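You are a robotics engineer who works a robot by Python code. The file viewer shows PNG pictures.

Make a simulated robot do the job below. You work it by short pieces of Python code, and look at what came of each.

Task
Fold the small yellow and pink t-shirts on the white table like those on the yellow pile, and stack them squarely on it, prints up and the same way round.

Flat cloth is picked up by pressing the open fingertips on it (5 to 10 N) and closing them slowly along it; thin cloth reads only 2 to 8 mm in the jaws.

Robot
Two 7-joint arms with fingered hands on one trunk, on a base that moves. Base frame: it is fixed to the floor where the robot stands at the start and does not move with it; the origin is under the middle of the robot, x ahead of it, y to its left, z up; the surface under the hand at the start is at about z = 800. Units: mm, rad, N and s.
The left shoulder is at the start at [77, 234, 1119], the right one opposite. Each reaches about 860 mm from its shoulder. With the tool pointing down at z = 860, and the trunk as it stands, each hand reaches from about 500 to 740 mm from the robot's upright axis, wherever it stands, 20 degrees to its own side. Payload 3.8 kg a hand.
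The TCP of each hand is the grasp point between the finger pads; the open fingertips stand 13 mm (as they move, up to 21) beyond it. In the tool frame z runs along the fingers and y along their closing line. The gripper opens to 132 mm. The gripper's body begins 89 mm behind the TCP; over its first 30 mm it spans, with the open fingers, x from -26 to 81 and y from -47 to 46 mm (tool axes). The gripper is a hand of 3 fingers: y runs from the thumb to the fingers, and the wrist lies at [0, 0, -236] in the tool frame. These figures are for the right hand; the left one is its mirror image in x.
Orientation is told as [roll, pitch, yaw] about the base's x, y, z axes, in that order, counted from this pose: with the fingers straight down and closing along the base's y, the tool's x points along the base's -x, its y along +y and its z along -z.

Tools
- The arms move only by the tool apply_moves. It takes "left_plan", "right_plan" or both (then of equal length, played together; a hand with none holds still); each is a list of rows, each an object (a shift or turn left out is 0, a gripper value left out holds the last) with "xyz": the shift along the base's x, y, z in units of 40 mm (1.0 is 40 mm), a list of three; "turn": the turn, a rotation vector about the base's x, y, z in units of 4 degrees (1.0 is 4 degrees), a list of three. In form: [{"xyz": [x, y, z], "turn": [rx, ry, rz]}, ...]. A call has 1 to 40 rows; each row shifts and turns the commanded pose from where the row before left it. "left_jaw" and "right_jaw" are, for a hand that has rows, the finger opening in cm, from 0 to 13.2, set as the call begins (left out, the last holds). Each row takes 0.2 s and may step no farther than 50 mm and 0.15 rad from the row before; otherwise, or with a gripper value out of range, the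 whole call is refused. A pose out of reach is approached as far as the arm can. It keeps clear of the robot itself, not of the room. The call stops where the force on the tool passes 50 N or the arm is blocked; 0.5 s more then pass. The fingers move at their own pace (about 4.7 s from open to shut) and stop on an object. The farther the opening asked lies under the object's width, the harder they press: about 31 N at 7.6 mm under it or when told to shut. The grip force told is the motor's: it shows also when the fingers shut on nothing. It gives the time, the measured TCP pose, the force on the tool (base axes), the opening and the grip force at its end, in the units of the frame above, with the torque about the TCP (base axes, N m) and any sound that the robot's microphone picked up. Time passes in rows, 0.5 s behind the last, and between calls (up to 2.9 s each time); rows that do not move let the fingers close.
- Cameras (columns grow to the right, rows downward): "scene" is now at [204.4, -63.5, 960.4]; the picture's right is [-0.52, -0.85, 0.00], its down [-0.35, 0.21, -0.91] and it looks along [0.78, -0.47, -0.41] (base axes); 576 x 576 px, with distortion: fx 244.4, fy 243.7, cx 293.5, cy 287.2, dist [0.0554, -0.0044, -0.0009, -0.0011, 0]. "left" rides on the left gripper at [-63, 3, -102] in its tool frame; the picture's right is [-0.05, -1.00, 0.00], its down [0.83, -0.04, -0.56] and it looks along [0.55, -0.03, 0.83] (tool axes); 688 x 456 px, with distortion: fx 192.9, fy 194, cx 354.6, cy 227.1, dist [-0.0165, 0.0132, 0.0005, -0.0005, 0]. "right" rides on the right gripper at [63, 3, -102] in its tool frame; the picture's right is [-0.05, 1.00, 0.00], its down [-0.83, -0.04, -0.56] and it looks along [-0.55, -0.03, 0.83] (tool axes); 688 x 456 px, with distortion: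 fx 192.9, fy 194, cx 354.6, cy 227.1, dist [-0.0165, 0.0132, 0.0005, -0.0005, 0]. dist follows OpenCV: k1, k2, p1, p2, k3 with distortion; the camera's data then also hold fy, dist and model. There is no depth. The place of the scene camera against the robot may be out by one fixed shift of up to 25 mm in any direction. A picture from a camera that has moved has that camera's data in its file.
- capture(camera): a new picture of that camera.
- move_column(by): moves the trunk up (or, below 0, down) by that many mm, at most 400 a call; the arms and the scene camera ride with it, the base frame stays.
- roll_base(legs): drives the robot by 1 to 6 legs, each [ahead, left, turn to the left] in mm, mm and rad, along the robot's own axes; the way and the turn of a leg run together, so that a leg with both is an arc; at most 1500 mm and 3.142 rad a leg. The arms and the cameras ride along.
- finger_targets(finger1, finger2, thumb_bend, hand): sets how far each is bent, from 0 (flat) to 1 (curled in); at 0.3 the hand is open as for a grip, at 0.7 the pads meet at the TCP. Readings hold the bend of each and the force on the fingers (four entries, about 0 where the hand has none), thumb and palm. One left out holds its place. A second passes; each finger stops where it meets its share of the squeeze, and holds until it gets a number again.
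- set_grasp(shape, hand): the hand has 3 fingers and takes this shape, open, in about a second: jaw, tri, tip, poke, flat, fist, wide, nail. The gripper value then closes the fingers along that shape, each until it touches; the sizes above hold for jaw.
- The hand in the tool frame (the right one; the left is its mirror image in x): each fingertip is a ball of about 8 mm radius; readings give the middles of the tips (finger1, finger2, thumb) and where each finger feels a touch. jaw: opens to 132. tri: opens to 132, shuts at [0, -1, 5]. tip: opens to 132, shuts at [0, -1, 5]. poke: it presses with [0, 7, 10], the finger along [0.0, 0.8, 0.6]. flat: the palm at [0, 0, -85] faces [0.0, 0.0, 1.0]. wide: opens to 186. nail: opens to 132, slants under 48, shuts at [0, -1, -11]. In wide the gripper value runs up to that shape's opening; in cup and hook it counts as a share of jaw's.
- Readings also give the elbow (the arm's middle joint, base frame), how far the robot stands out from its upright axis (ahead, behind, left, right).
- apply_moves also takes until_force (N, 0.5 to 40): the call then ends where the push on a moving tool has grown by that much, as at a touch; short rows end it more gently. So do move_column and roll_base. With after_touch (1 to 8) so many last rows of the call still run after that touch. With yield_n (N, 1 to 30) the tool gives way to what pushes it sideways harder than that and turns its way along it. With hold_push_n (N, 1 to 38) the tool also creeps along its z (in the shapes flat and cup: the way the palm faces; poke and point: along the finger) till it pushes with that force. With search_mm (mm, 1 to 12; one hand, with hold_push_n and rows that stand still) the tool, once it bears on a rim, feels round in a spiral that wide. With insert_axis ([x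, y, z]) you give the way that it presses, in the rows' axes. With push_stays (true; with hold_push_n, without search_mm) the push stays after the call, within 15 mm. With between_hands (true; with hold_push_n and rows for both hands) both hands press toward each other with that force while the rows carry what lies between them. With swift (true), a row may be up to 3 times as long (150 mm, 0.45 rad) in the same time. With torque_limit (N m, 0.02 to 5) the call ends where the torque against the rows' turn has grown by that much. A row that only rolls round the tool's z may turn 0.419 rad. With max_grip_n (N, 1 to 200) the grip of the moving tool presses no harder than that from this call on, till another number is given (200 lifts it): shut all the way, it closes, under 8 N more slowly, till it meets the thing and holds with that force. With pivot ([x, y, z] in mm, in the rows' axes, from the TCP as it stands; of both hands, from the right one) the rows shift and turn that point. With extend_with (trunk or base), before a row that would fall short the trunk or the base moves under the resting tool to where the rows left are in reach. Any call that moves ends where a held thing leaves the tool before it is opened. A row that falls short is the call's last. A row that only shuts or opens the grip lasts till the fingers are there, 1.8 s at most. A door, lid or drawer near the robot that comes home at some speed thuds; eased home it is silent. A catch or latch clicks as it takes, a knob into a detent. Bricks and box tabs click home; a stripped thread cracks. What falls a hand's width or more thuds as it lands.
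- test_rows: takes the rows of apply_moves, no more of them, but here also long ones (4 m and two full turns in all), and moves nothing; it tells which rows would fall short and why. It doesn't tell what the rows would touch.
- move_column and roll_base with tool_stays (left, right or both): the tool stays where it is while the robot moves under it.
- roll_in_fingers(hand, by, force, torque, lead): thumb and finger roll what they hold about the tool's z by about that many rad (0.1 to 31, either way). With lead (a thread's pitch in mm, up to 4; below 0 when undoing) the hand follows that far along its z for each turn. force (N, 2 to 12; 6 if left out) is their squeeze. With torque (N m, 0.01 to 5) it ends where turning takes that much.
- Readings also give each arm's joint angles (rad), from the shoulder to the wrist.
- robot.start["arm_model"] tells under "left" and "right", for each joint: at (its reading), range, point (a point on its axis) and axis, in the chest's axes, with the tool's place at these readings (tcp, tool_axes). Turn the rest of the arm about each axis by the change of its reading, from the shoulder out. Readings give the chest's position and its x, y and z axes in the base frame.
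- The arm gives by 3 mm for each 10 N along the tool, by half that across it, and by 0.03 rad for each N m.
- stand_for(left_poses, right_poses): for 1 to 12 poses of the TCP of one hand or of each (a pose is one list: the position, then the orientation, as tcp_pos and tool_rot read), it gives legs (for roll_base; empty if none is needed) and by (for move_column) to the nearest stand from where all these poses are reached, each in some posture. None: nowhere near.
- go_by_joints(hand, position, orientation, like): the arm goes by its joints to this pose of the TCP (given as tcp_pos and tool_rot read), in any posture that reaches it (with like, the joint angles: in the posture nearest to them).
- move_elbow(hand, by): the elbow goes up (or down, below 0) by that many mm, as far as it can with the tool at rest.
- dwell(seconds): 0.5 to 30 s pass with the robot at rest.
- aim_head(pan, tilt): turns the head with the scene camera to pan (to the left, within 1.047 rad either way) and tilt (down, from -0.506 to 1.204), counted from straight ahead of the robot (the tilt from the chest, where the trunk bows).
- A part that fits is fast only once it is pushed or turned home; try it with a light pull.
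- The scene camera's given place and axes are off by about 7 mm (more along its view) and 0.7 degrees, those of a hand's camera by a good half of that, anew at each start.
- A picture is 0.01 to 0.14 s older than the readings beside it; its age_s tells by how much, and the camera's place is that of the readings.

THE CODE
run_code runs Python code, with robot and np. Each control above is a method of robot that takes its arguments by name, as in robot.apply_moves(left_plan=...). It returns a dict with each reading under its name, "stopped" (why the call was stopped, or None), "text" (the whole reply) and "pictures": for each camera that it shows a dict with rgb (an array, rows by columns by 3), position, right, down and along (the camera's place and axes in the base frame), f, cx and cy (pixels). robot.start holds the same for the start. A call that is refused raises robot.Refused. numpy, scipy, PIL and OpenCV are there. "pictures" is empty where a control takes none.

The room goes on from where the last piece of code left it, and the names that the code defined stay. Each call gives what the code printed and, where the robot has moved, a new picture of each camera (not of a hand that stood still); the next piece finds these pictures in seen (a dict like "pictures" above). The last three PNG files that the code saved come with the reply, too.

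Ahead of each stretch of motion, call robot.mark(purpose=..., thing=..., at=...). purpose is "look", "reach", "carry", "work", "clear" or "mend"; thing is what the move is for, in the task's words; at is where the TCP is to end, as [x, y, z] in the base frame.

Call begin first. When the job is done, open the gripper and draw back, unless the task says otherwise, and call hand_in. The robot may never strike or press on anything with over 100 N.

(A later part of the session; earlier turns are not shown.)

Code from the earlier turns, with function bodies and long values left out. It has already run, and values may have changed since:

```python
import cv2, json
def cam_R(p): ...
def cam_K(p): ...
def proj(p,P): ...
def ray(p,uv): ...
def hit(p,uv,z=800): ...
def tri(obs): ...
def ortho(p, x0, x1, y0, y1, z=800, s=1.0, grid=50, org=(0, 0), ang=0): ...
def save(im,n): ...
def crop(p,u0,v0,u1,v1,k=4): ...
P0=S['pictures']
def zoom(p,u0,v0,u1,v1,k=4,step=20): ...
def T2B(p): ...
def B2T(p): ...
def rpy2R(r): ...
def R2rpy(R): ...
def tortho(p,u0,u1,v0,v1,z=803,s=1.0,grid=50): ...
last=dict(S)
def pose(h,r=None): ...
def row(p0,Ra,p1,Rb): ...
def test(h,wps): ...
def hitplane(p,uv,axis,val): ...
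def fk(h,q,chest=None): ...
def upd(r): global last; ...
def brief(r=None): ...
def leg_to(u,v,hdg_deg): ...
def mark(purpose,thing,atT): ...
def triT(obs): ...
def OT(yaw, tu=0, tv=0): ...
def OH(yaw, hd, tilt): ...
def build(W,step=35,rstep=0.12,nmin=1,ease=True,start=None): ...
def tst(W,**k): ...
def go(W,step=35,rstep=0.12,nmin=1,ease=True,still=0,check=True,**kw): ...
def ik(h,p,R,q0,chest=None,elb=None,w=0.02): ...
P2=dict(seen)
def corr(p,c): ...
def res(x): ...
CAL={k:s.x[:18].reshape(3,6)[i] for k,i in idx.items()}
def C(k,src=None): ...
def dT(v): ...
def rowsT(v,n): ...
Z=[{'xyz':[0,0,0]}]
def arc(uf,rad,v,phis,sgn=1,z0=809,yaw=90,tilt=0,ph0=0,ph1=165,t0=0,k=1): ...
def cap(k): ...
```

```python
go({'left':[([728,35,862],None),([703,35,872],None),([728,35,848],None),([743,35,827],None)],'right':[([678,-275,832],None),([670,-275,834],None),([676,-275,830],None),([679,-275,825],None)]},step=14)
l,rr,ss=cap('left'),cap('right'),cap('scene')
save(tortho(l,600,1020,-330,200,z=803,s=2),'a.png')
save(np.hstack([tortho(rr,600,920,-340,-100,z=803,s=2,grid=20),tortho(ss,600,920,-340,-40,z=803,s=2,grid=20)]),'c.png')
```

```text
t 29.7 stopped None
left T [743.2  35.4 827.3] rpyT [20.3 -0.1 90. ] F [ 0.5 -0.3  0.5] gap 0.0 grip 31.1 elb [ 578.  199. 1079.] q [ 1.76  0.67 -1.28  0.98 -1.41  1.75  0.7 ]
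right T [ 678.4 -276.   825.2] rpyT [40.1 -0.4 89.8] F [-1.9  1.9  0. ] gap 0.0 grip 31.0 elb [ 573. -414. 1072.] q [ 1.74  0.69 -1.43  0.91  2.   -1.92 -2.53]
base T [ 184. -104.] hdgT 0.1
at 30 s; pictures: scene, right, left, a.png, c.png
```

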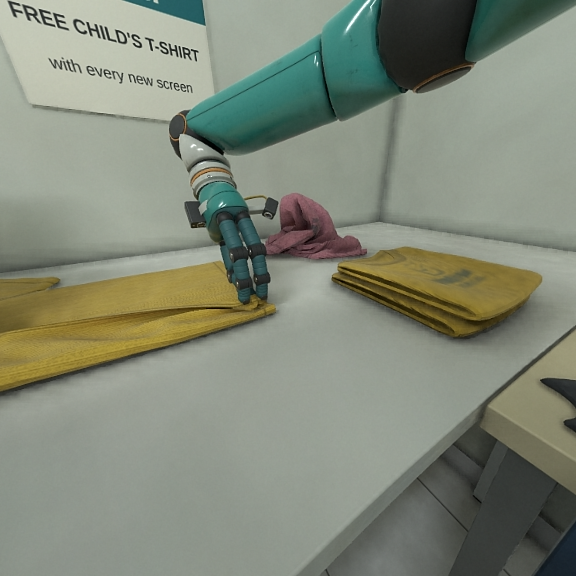

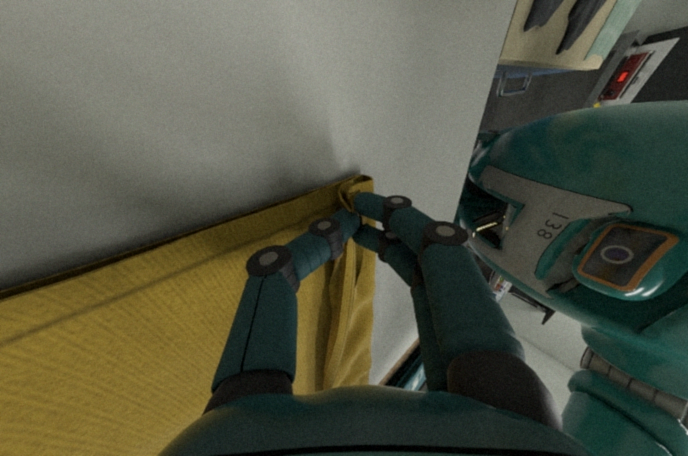

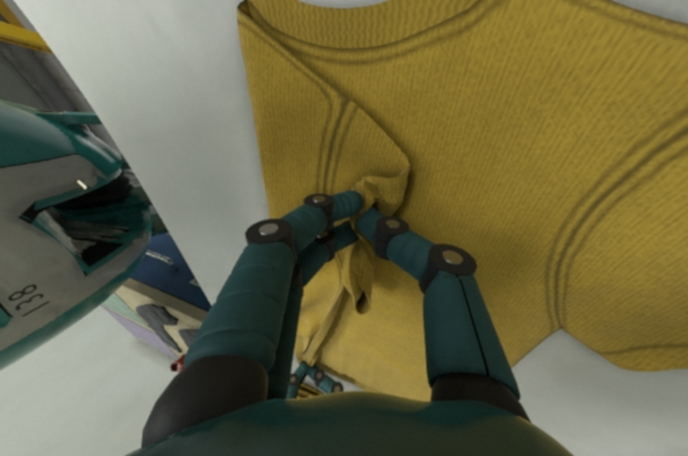

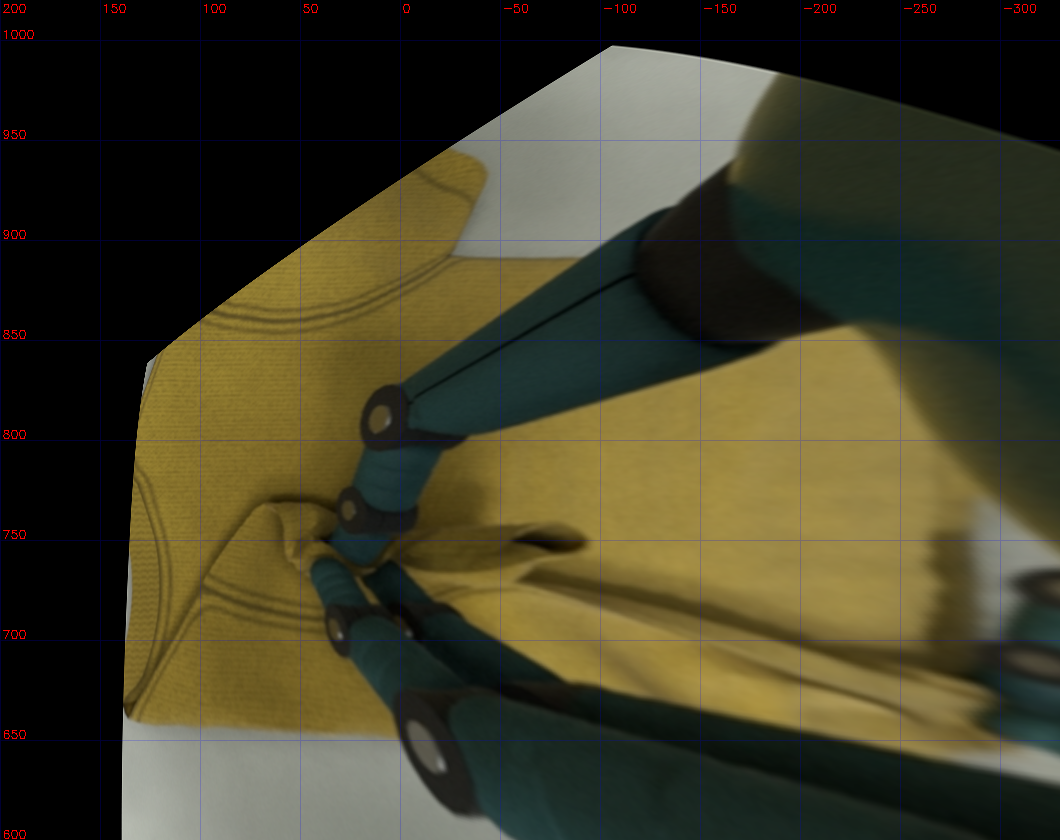

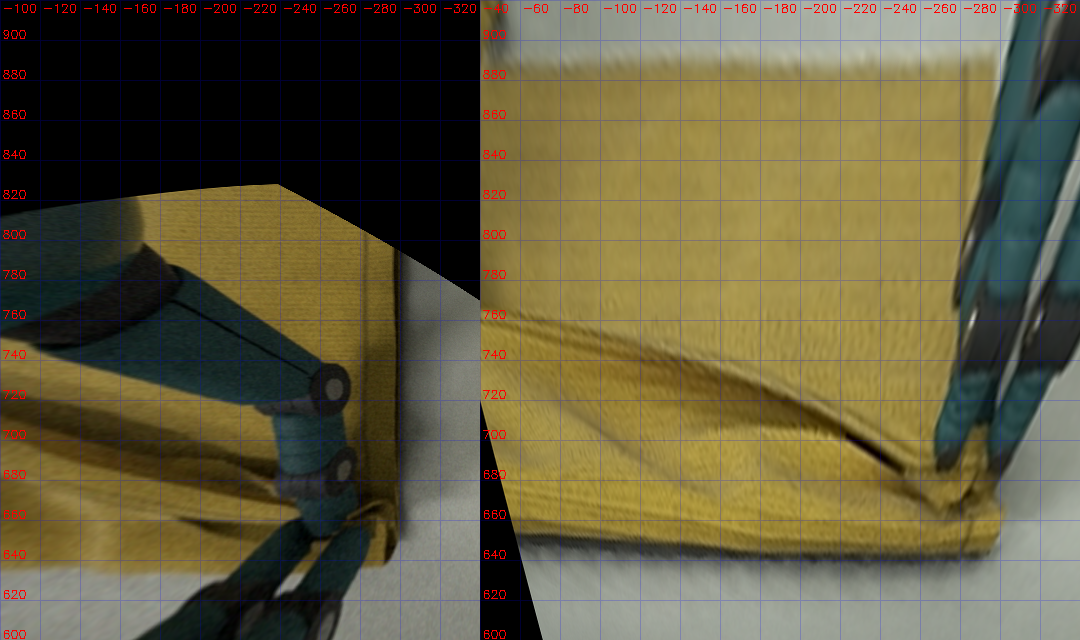

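```python
mark('clear','yellow t-shirt',[790,35,835])
go({'left':[([768,35,826],OT(90,-14)),([790,35,826],OT(90,-8))],'right':[([700,-276,827],OT(90,-28)),([722,-276,827],OT(90,-14))]},nmin=8,ease=False,left_jaw=3.0,right_jaw=3.0)
l,rr,ss=cap('left'),cap('right'),cap('scene')
save(np.hstack([crop(l,240,100,460,350,4),crop(rr,260,100,460,350,4)]),'b.png')
```

```text
t 31.7 stopped None
left T [790.4  34.  825.8] rpyT [ 8.  -0.1 90. ] F [ 0.3 -0.1 -0.1] gap 31.2 grip 0.0 elb [ 578.  202. 1086.] q [ 1.78  0.69 -1.28  1.   -1.52  1.59  0.7 ]
right T [ 722.6 -274.8  827.3] rpyT [14.   0.1 90.1] F [-0.8  0.7 -0.1] gap 30.1 grip 0.1 elb [ 558. -468. 1107.] q [ 1.79  0.89 -1.41  1.32  1.79 -1.57 -2.34]
base T [ 184. -104.] hdgT 0.1
at 32 s; pictures: scene, right, left, b.png
```

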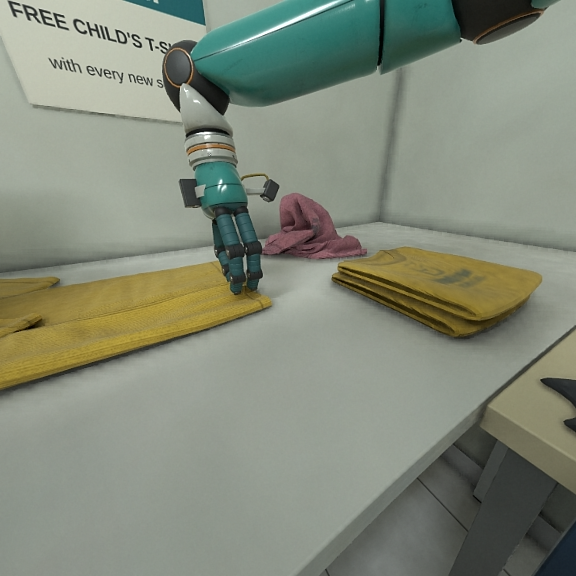

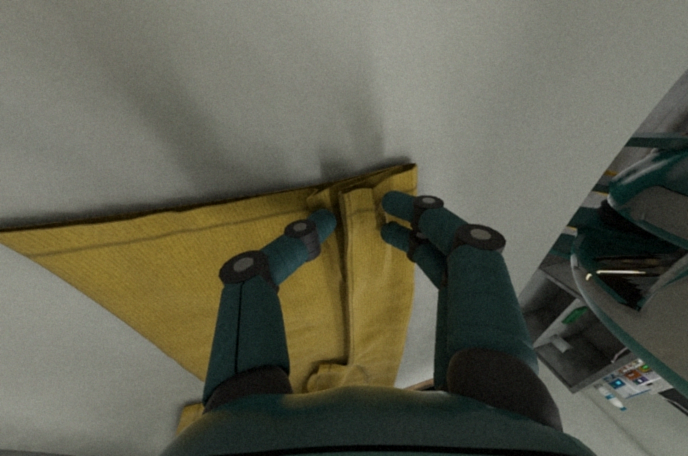

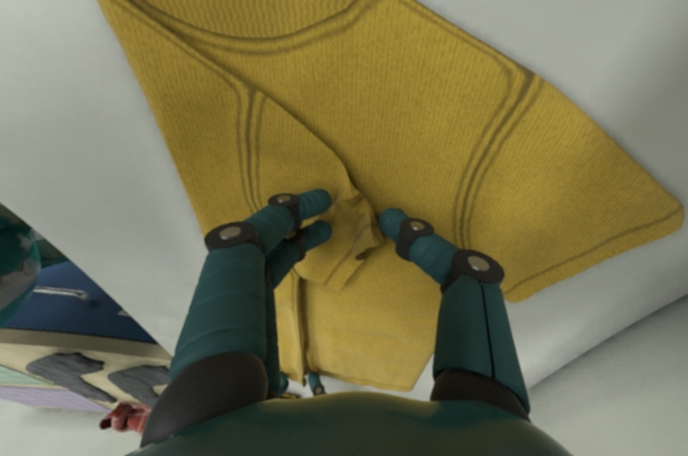

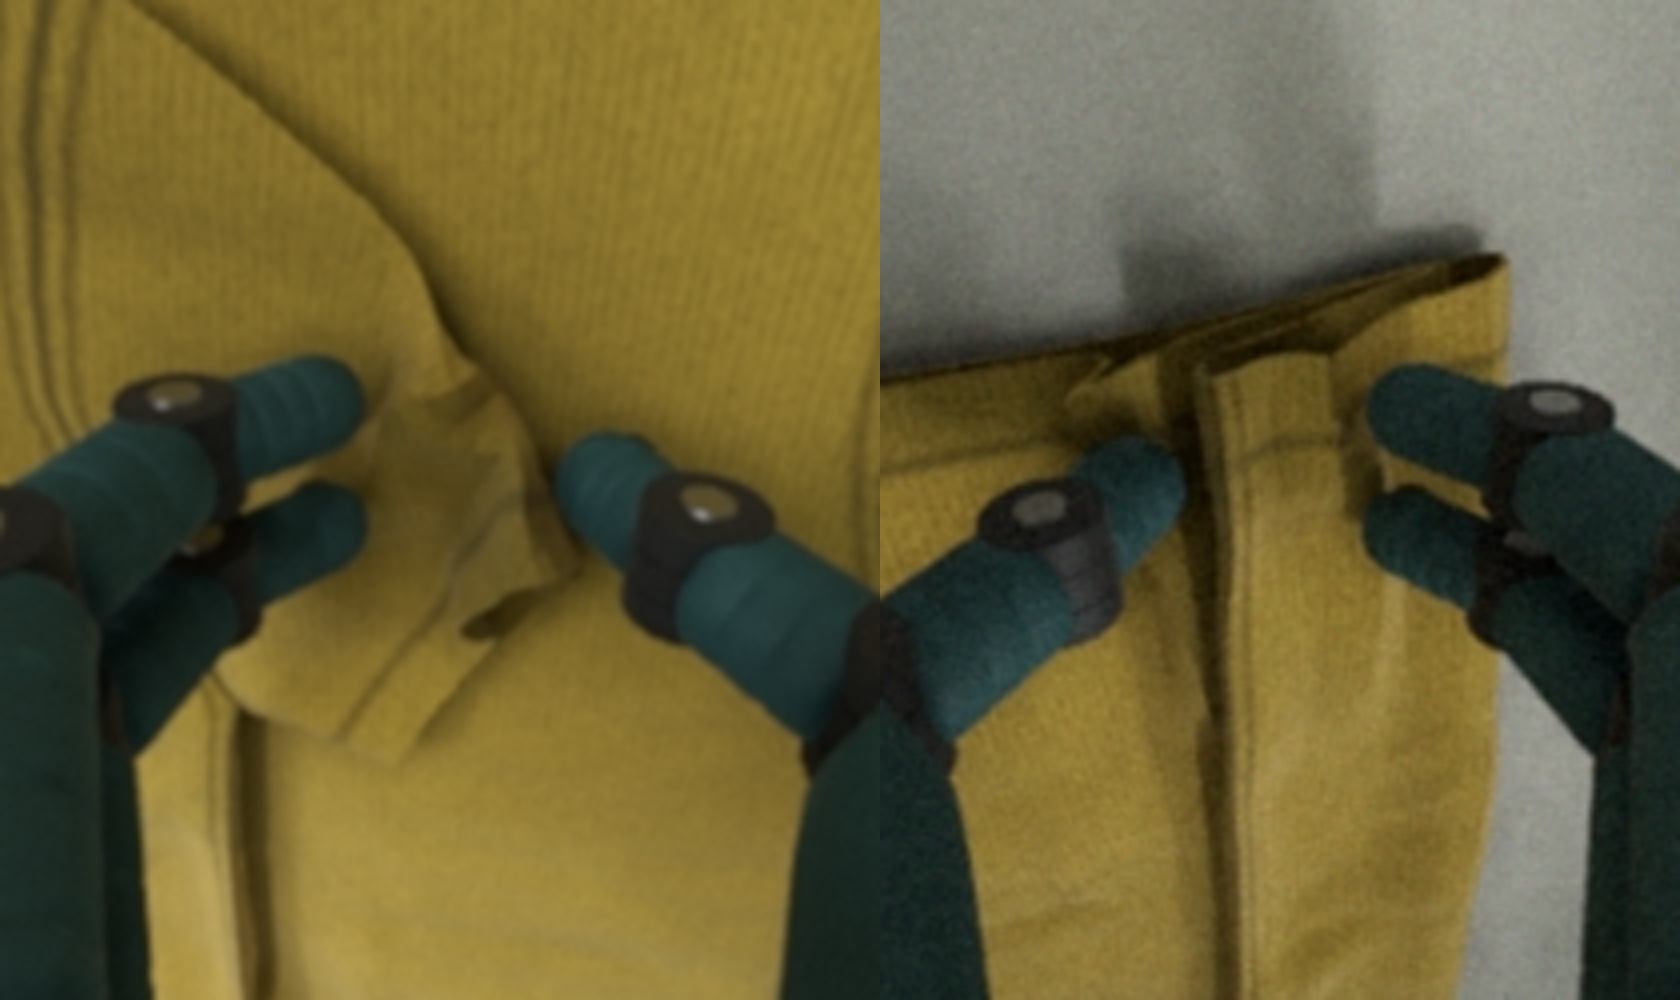

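```python
mark('reach','yellow t-shirt, far sleeve and hem corner',[965,38,900])
go({'left':[([795,35,860],OT(90,-3)),([810,38,940],OT(90))],'right':[([728,-275,860],OT(90,-6)),([745,-275,940],OT(90))]},step=30,left_jaw=3.4,right_jaw=3.4)
l,rr,ss=cap('left'),cap('right'),cap('scene')
save(tortho(l,600,1020,-330,200,z=803,s=2),'a.png')
save(tortho(rr,600,1020,-330,200,z=803,s=2),'b.png')
```

```text
t 33.4 stopped None
left T [809.5  39.2 940.2] rpyT [ 0.2  0.3 89.9] F [ 0.2 -0.2 -0.2] gap 34.6 grip 0.0 elb [ 574.  220. 1145.] q [ 1.93  0.79 -1.23  1.11 -1.52  1.67  0.75]
right T [ 744.6 -275.9  940. ] rpyT [ 0.1  0.4 90. ] F [-0.2  0.   0. ] gap 34.4 grip 0.1 elb [ 540. -493. 1169.] q [ 1.96  1.03 -1.34  1.52  1.73 -1.59 -2.22]
base T [ 184. -104.] hdgT 0.1
at 33 s; pictures: scene, right, left, a.png, b.png
```

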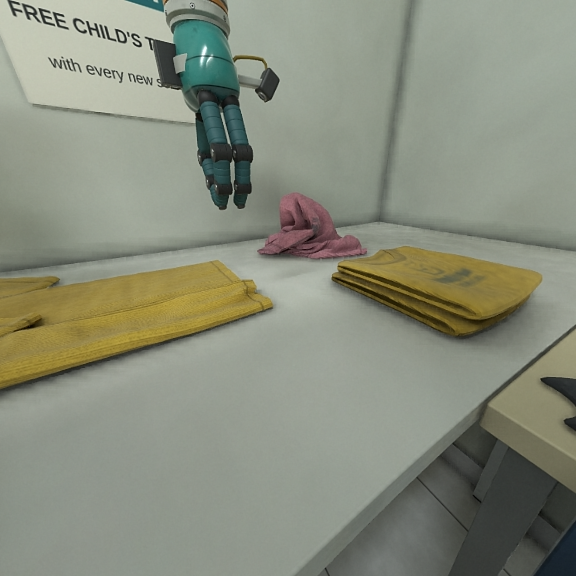

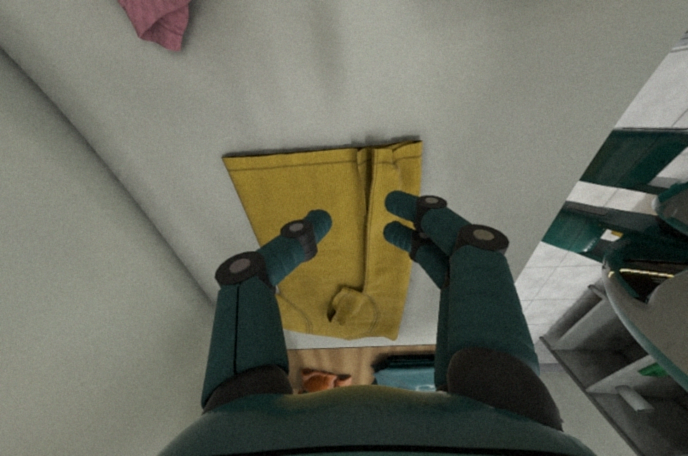

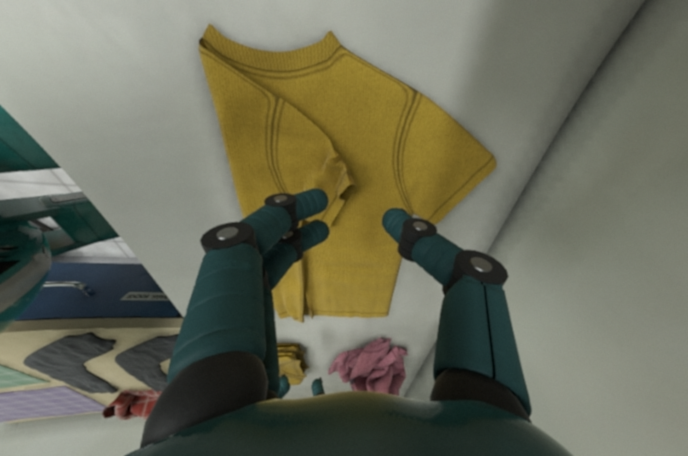

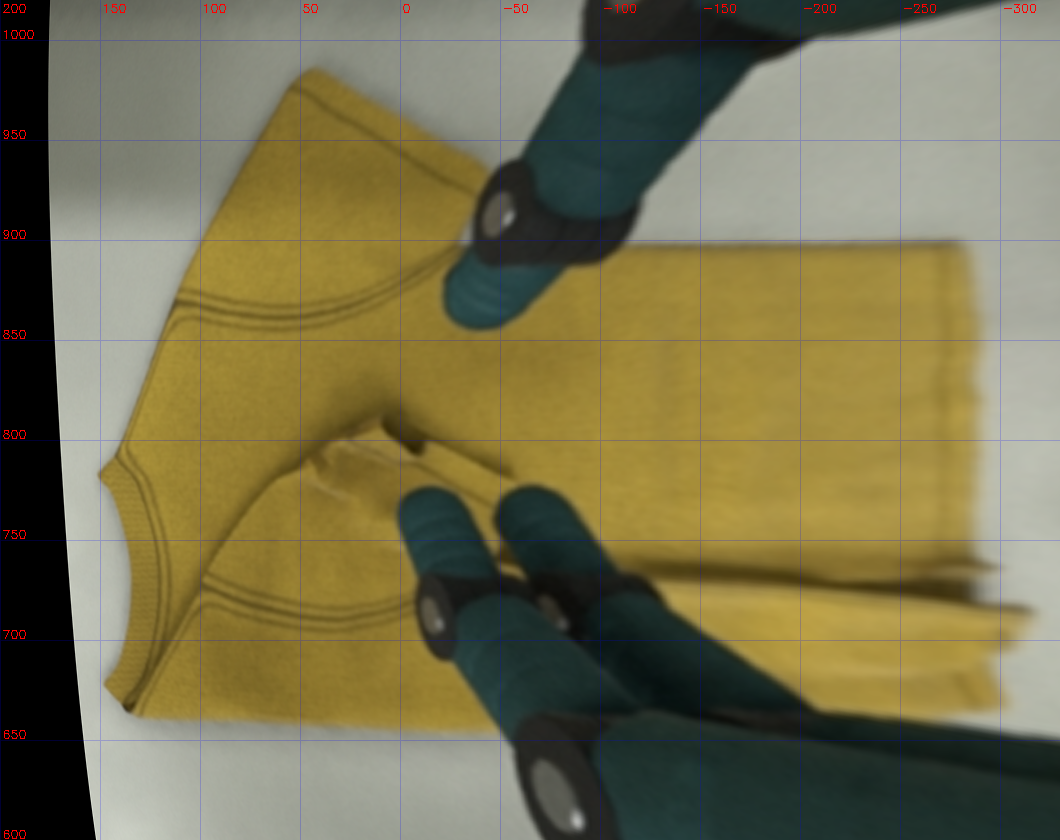

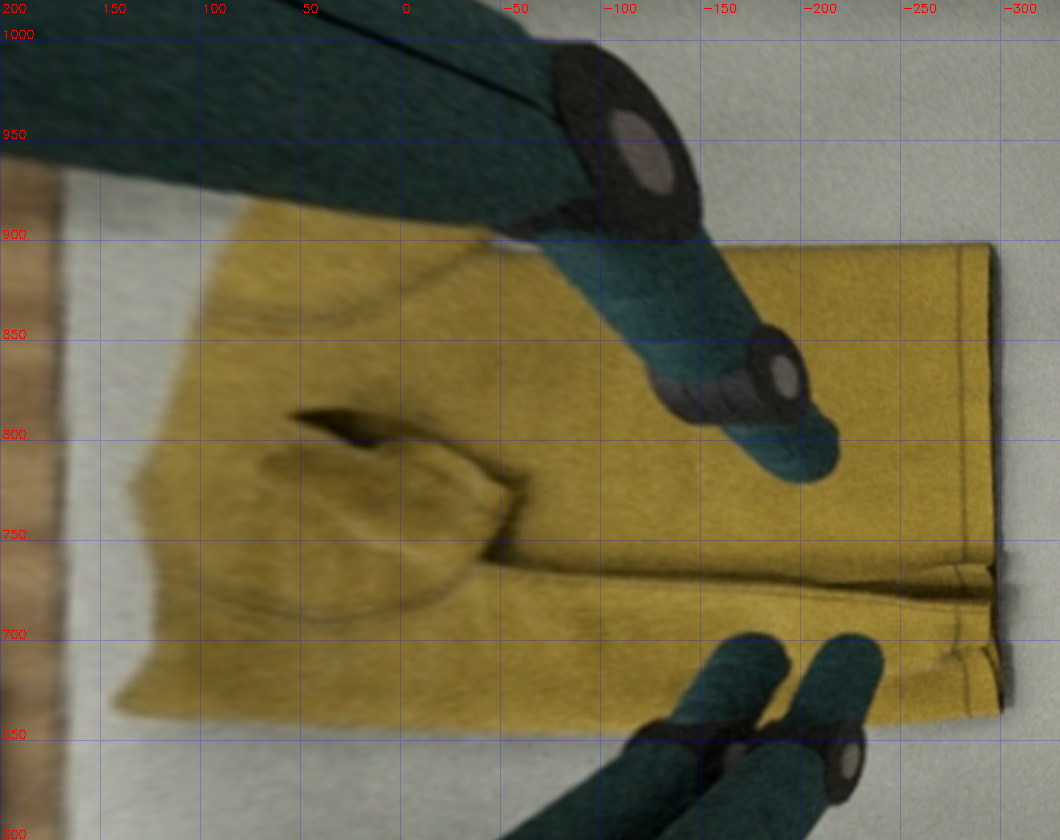

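```python
ims=[]
for k in('left','right'):
    p=C(k,P2);im=p['rgb'].copy()
    for du,col in((142,(255,0,0)),(100,(255,255,0)),(60,(0,255,255))):
        for z in (770,800):
            uv=proj(p,[T2B([184+du,v,z]) for v in np.linspace(-304,96,41)])
            for i,a in enumerate(uv): cv2.circle(im,(int(a[0]),int(a[1])),3 if i==20 else 1,col,-1)
    ims.append(cv2.resize(im,None,fx=1.5,fy=1.5))
save(np.vstack(ims),'a.png')
```

```text
at 33 s; pictures: a.png
```

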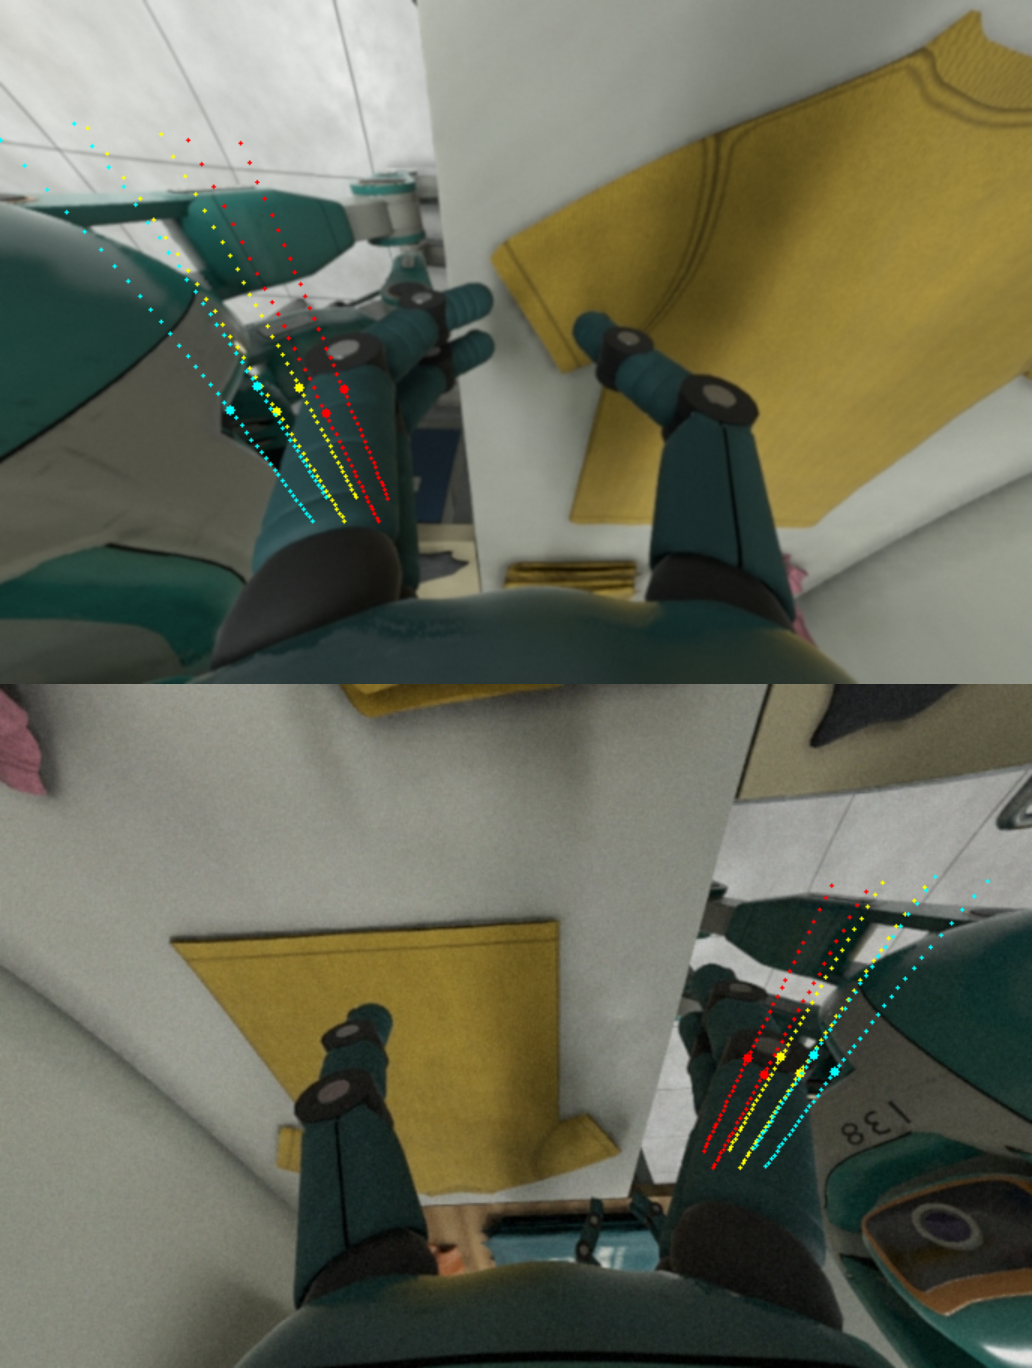

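```python
mark('look','shelf and yellow t-shirt',[810,38,940])
r=upd(robot.aim_head(pan=0.12,tilt=0.43))
ss=cap('scene');SH1=ss
save(np.hstack([zoom(ss,0,0,220,220,3),zoom(P0['scene'],0,0,220,220,3)]),'a.png')
mark('reach','yellow t-shirt, far sleeve and hem corner',[955,38,900])
```

```text
at 35 s; pictures: scene, a.png
```

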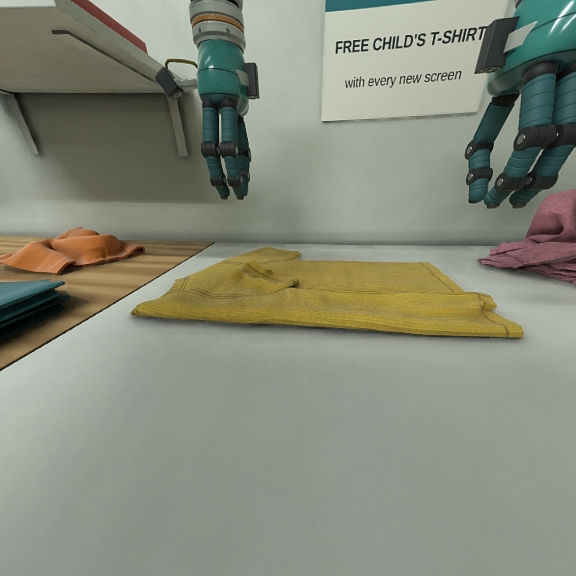

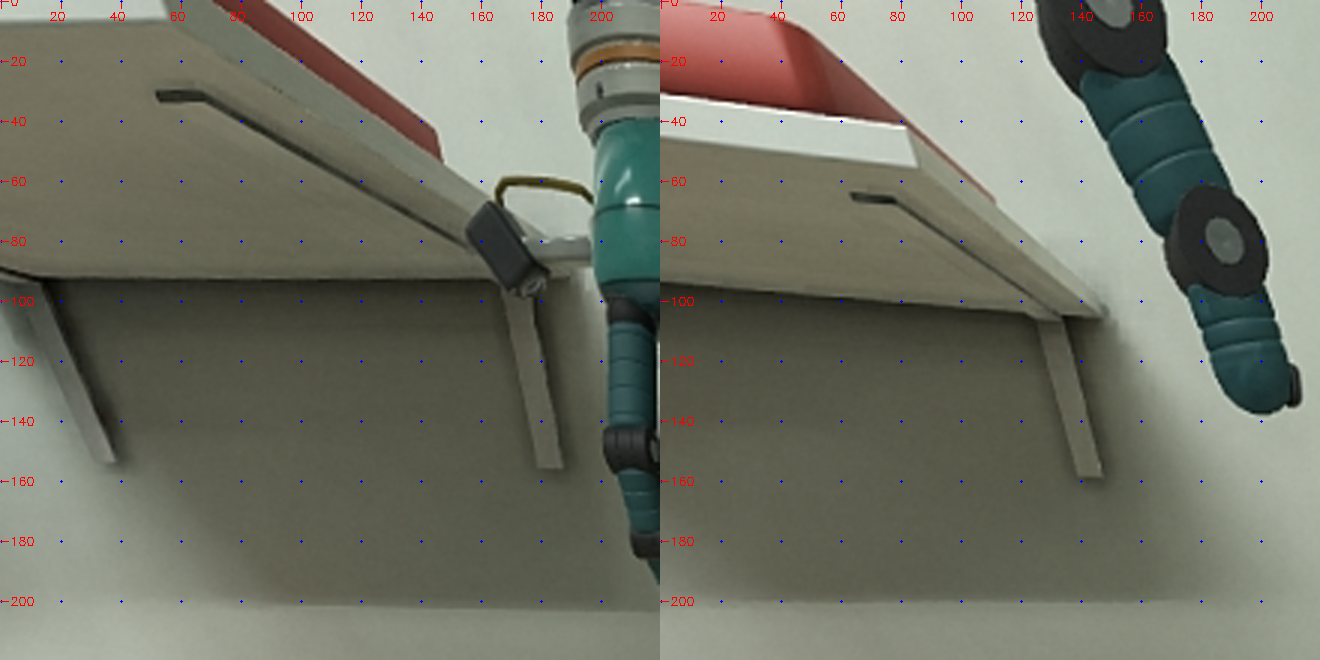

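```python
s0=C('scene',P0)
print(triT([(s0,(85.5,55.5)),(SH1,(55.5,6.5))]))
print(triT([(s0,(63.5,65)),(SH1,(52,31))]))
print(triT([(s0,(147,158.5)),(SH1,(187,155.5))]))
print(hitplane(SH1,(190,92),0,1048),hitplane(s0,(148,105),0,1048))
```

```text
(array([ 762.5,  195.4, 1109.5]), [array([0. , 0.1]), array([-0.1, -0.2])])
(array([ 802.4,  243.1, 1107.1]), [array([-0. , -0.3]), array([0.1, 0.3])])
(array([1034.7,  224.8,  995.6]), [array([ 0., -0.]), array([-0.,  0.])])
[1048.          198.71363539 1110.21375221] [1048.          195.52091252 1110.90683703]
at 35 s; pictures: none, as the robot has not moved
```

```python
def shelf_gap(P):
    # distance of upper arm and forearm axes from the shelf box
    Q=B2T(P);pts=np.vstack([np.linspace(Q[1],Q[3],10),np.linspace(Q[3],Q[5],20),np.linspace(Q[5],Q[6],3)])
    lo=np.array([762,196,1108]);hi=np.array([1045,900,1180])
    return np.min(np.linalg.norm(np.maximum(0,np.maximum(lo-pts,pts-hi)),axis=1))
def gapnow(): return round(shelf_gap(fk('left',last['left_joint angles'])[2]))
go({'left':[([848,62,875],OT(90))],'right':[([776,-250,875],OT(90))]},step=30)
r=upd(robot.move_elbow(hand='left',by=-90));brief(r);print(gapnow())
P=fk('left',last['left_joint angles'])[2];print('after the step',shelf_gap(P+T2B([102,-24,0])))
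```

```text
t 36.1 stopped None
left T [848.1  61.4 875.1] rpyT [-0.3  0.2 89.9] F [0.2 0.2 0. ] gap 34.6 grip 0.0 elb [ 580.  198. 1113.] q [ 1.86  0.7  -1.26  0.86 -1.58  1.56  0.56]
right T [ 776.3 -250.6  874.9] rpyT [-0.3 -0.1 90. ] F [-0.6  0.2 -0.1] gap 34.4 grip 0.1 elb [ 561. -458. 1135.] q [ 1.89  0.89 -1.4   1.35  1.66 -1.48 -2.27]
base T [ 184. -104.] hdgT 0.1
t 38.0 stopped None
left T [847.9  61.5 875. ] rpyT [-0.3  0.2 89.9] F [ 0.2  0.1 -0.2] gap 34.6 grip 0.0 elb [ 574.  154. 1029.] q [ 1.6   0.44 -0.31  0.85 -2.48  1.92  0.39]
right T [ 776.1 -250.5  875. ] rpyT [-0.3 -0.1 90. ] F [-0.3 -0.   0.1] gap 34.4 grip 0.1 elb [ 561. -459. 1135.] q [ 1.88  0.89 -1.4   1.35  1.66 -1.48 -2.27]
base T [ 184. -104.] hdgT 0.1
104
after the step 107.10046441631224
at 38 s; pictures: scene, right, left
```

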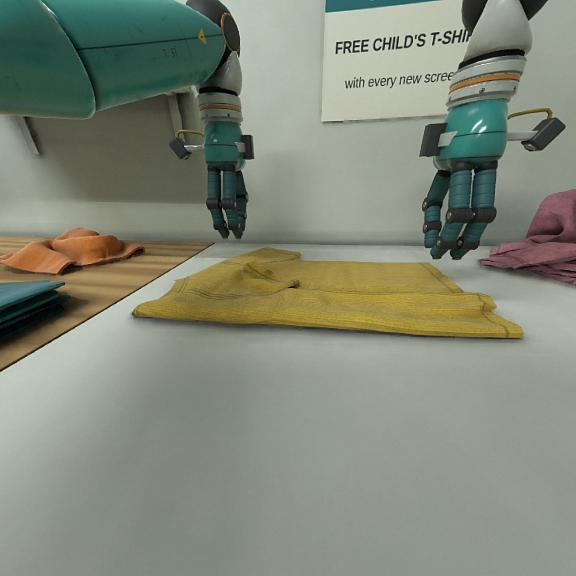

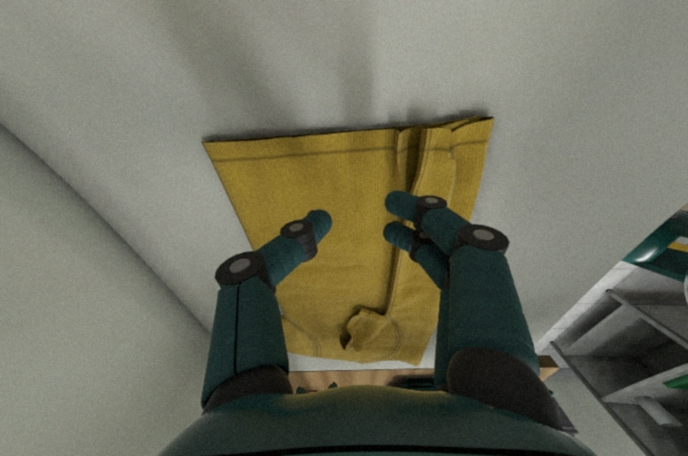

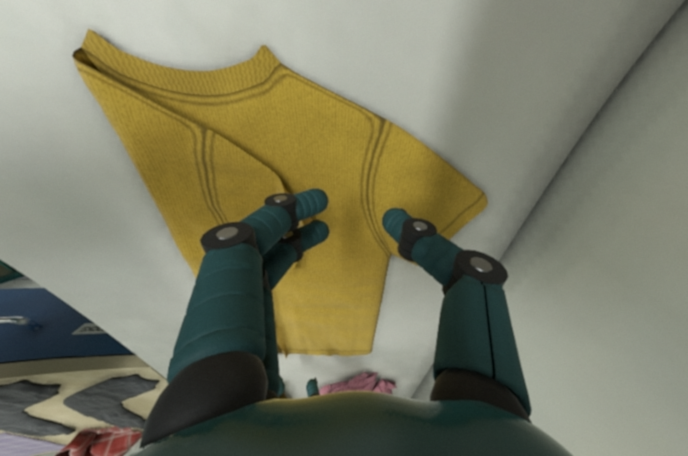

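```python
r=upd(robot.roll_base(legs=[leg_to(286,-128,0)]));brief(r);print(gapnow())
l,rr=cap('left'),cap('right')
save(tortho(l,780,1030,-80,170,z=803,s=3,grid=20),'a.png')
save(tortho(rr,640,940,-340,-140,z=803,s=3,grid=20),'b.png')
```

```text
t 39.5 stopped None
left T [950.3  36.8 874.4] rpyT [-0.3  0.2 89.9] F [ 0.4 -0.1 -0.1] gap 34.8 grip 0.0 elb [ 676.  130. 1029.] q [ 1.6   0.44 -0.32  0.85 -2.47  1.92  0.39]
right T [ 878.2 -274.3  874.4] rpyT [-0.3 -0.2 90. ] F [-0.4  0.1  0. ] gap 34.4 grip 0.0 elb [ 663. -483. 1135.] q [ 1.88  0.89 -1.39  1.35  1.66 -1.48 -2.27]
base T [ 286. -128.] hdgT -0.2
108
at 40 s; pictures: scene, right, left, a.png, b.png
```

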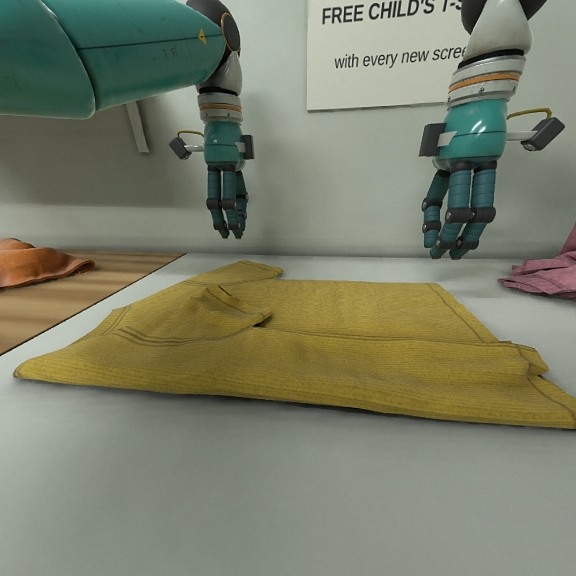

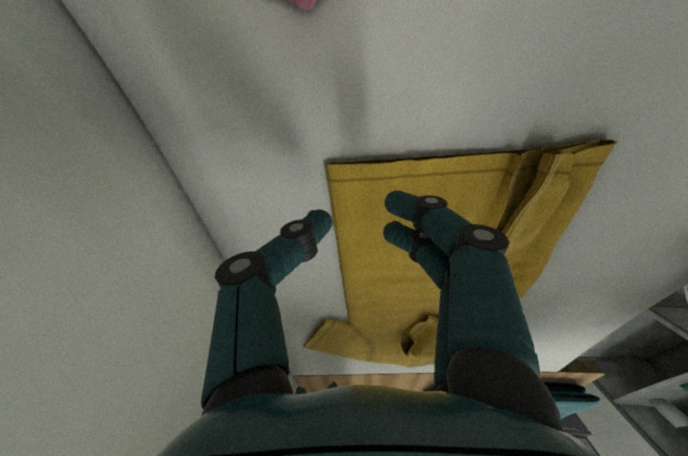

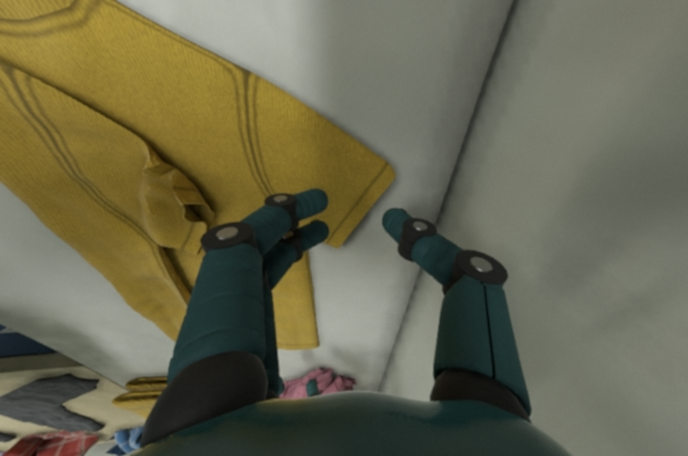

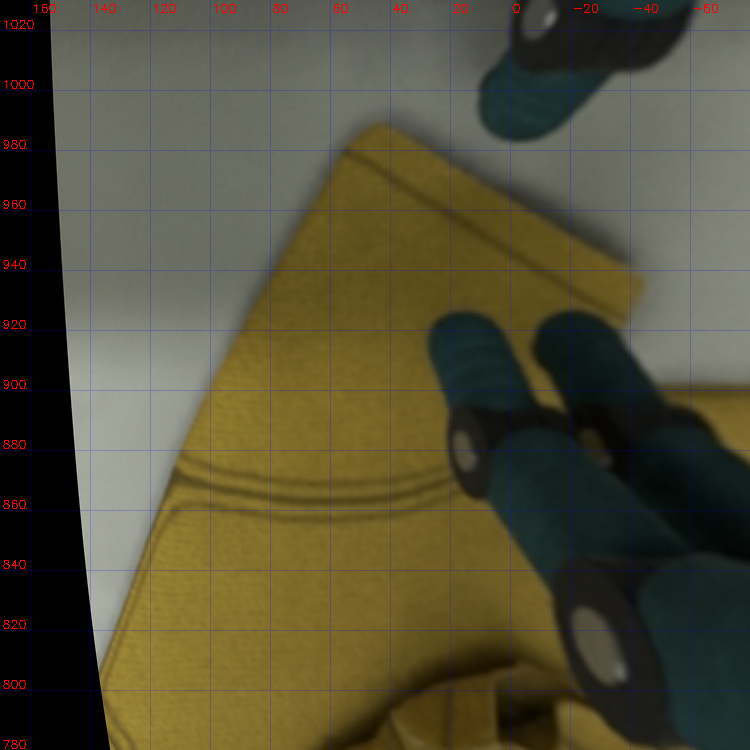

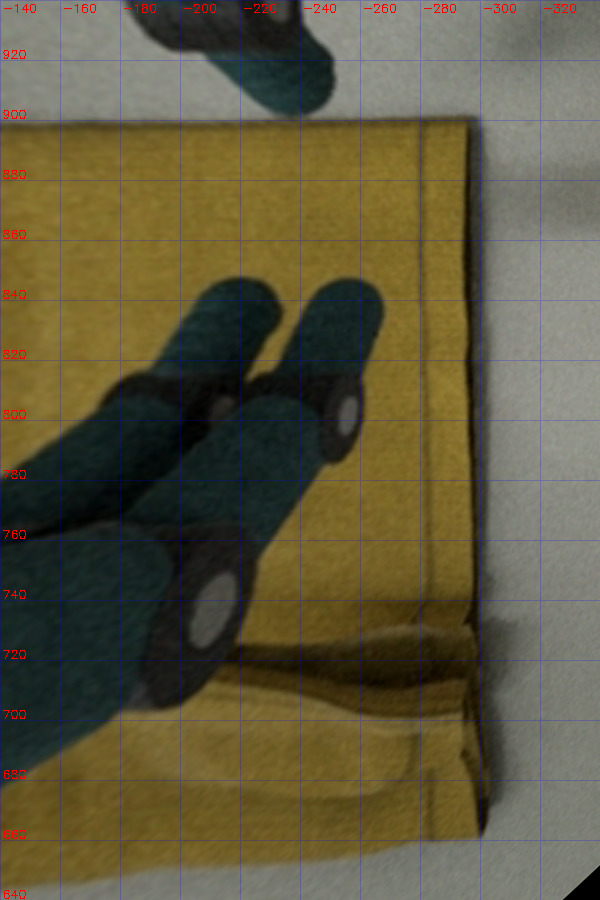

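```python
def touch_pinch(hs,shift,push=5,down=22,n=5,pre=3):
    pl={h+'_plan':rowsT([0,0,-down],int(down/3)) for h in hs}
    r=upd(robot.apply_moves(**pl,until_force=2.5));print(r['stopped'])
    r=upd(robot.apply_moves(**{h+'_plan':Z*pre for h in hs},hold_push_n=push));brief(r)
    kw={h+'_plan':rowsT(shift[h],n)+Z*3 for h in hs};kw.update({h+'_jaw':0 for h in hs})
    r=upd(robot.apply_moves(**kw,hold_push_n=push));brief(r)
go({'left':[([960,39,824],OT(90))],'right':[([876,-275,825],OT(90))]},step=14,left_jaw=2.8,right_jaw=2.8);print(gapnow())
mark('work','yellow t-shirt, pinch the far edge',[948,39,814])
touch_pinch(['left','right'],{'left':[-11,0,0],'right':[-11,0,0]});print(gapnow())
l,rr=cap('left'),cap('right')
save(np.hstack([crop(l,290,140,430,320,5),crop(rr,290,140,430,320,5)]),'a.png')
```

```text
t 41.0 stopped None
left T [959.6  38.8 824.9] rpyT [-0.3  0.2 89.9] F [ 0.2  0.1 -0.2] gap 28.3 grip 0.0 elb [ 675.  131. 1026.] q [ 1.6   0.44 -0.47  0.73 -2.36  1.75  0.38]
right T [ 875.6 -275.   825.1] rpyT [-0.3 -0.1 90. ] F [0.1 0.  0. ] gap 27.3 grip 0.0 elb [ 664. -482. 1110.] q [ 1.81  0.86 -1.42  1.35  1.61 -1.4  -2.26]
base T [ 287. -128.] hdgT -0.2
116
stopped in row 5 (right hand): the force on the tool changed by as much as was asked; the commanded pose now lies on the row's line, as far along as the tool got
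t 43.6 stopped None
left T [959.3  39.5 810.1] rpyT [-0.4  0.2 89.9] F [0.1 0.3 5. ] gap 28.3 grip 0.0 elb [ 673.  129. 1021.] q [ 1.58  0.44 -0.48  0.7  -2.36  1.72  0.37]
right T [ 875.4 -275.3  816.1] rpyT [-0.3 -0.1 90. ] F [-0.3 -0.2  4.3] gap 27.3 grip 0.0 elb [ 664. -481. 1104.] q [ 1.79  0.85 -1.42  1.34  1.6  -1.39 -2.27]
base T [ 287. -128.] hdgT -0.2
t 45.7 stopped None
left T [948.3  38.6 810.9] rpyT [-0.2  0.3 89.9] F [ 0.2 -0.2  5.6] gap 0.0 grip 31.0 elb [ 670.  140. 1009.] q [ 1.54  0.46 -0.47  0.81 -2.35  1.76  0.41]
right T [ 864.4 -275.1  816.3] rpyT [ 0.  -0.2 90.1] F [-0.   0.9  5.2] gap 0.0 grip 31.1 elb [ 662. -488. 1105.] q [ 1.78  0.87 -1.41  1.4   1.59 -1.39 -2.24]
base T [ 287. -128.] hdgT -0.2
123
at 46 s; pictures: scene, right, left, a.png
```

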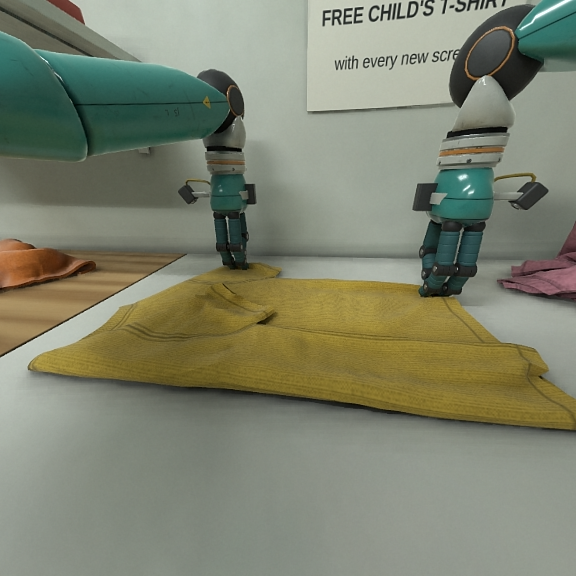

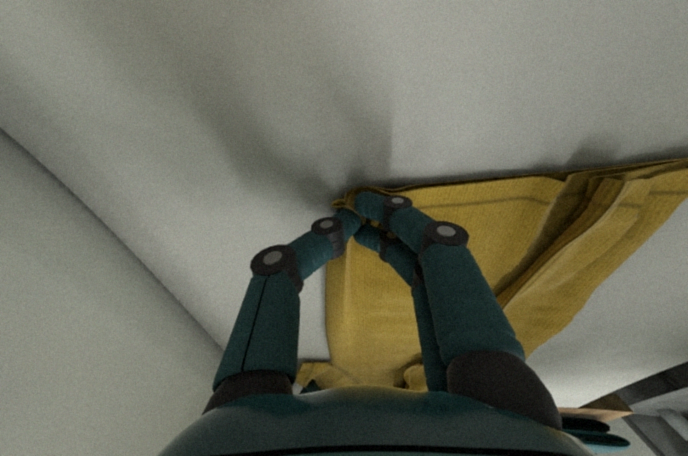

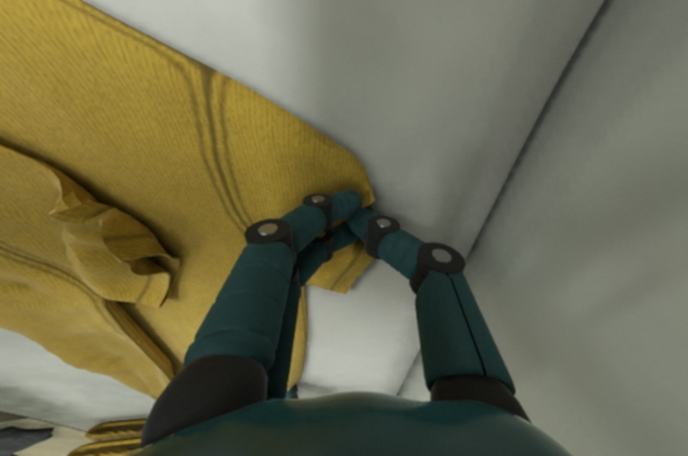

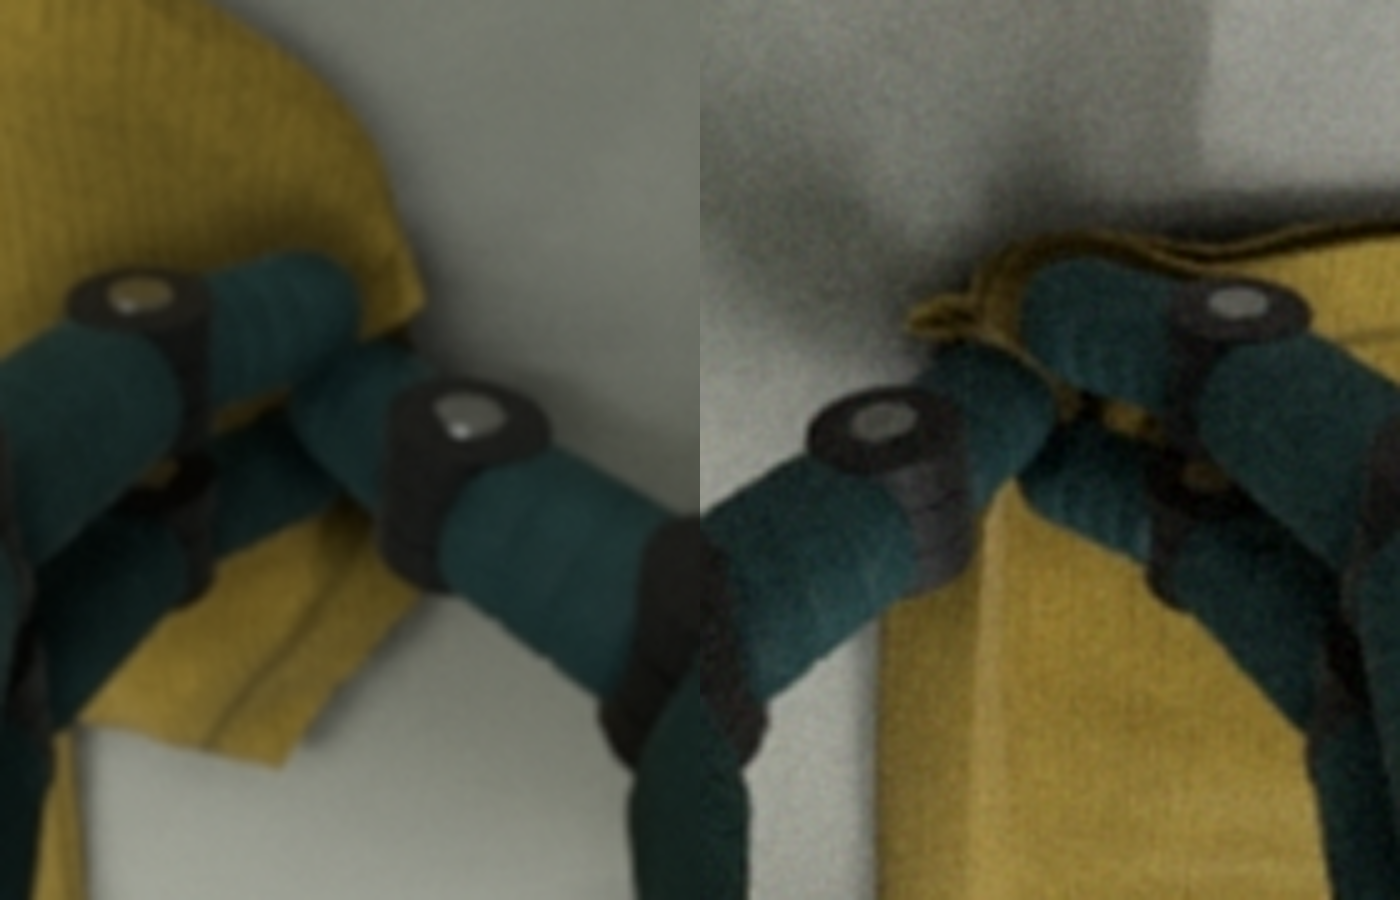

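```python
print(last['left_fingertips'],last['right_fingertips'],last['left_bend'],last['right_bend'])
print([l for l in last['text'].split('\n') if 'touch' in l])
ss=cap('scene')
save(tortho(l,700,1030,-80,170,z=803,s=3,grid=20),'a.png')
save(crop(ss,0,220,340,400,4),'b.png')
```

```text
[[-12.5, 3.3, 5.2], [11.4, 4.9, 5.5], [-0.6, -5.8, 5.2]] [[12.0, 5.4, 5.7], [-11.4, 4.7, 5.2], [-0.5, -7.4, 4.1]] [0.71, 0.71, 0.7] [0.71, 0.71, 0.7]
[]
at 46 s; pictures: a.png, b.png
```

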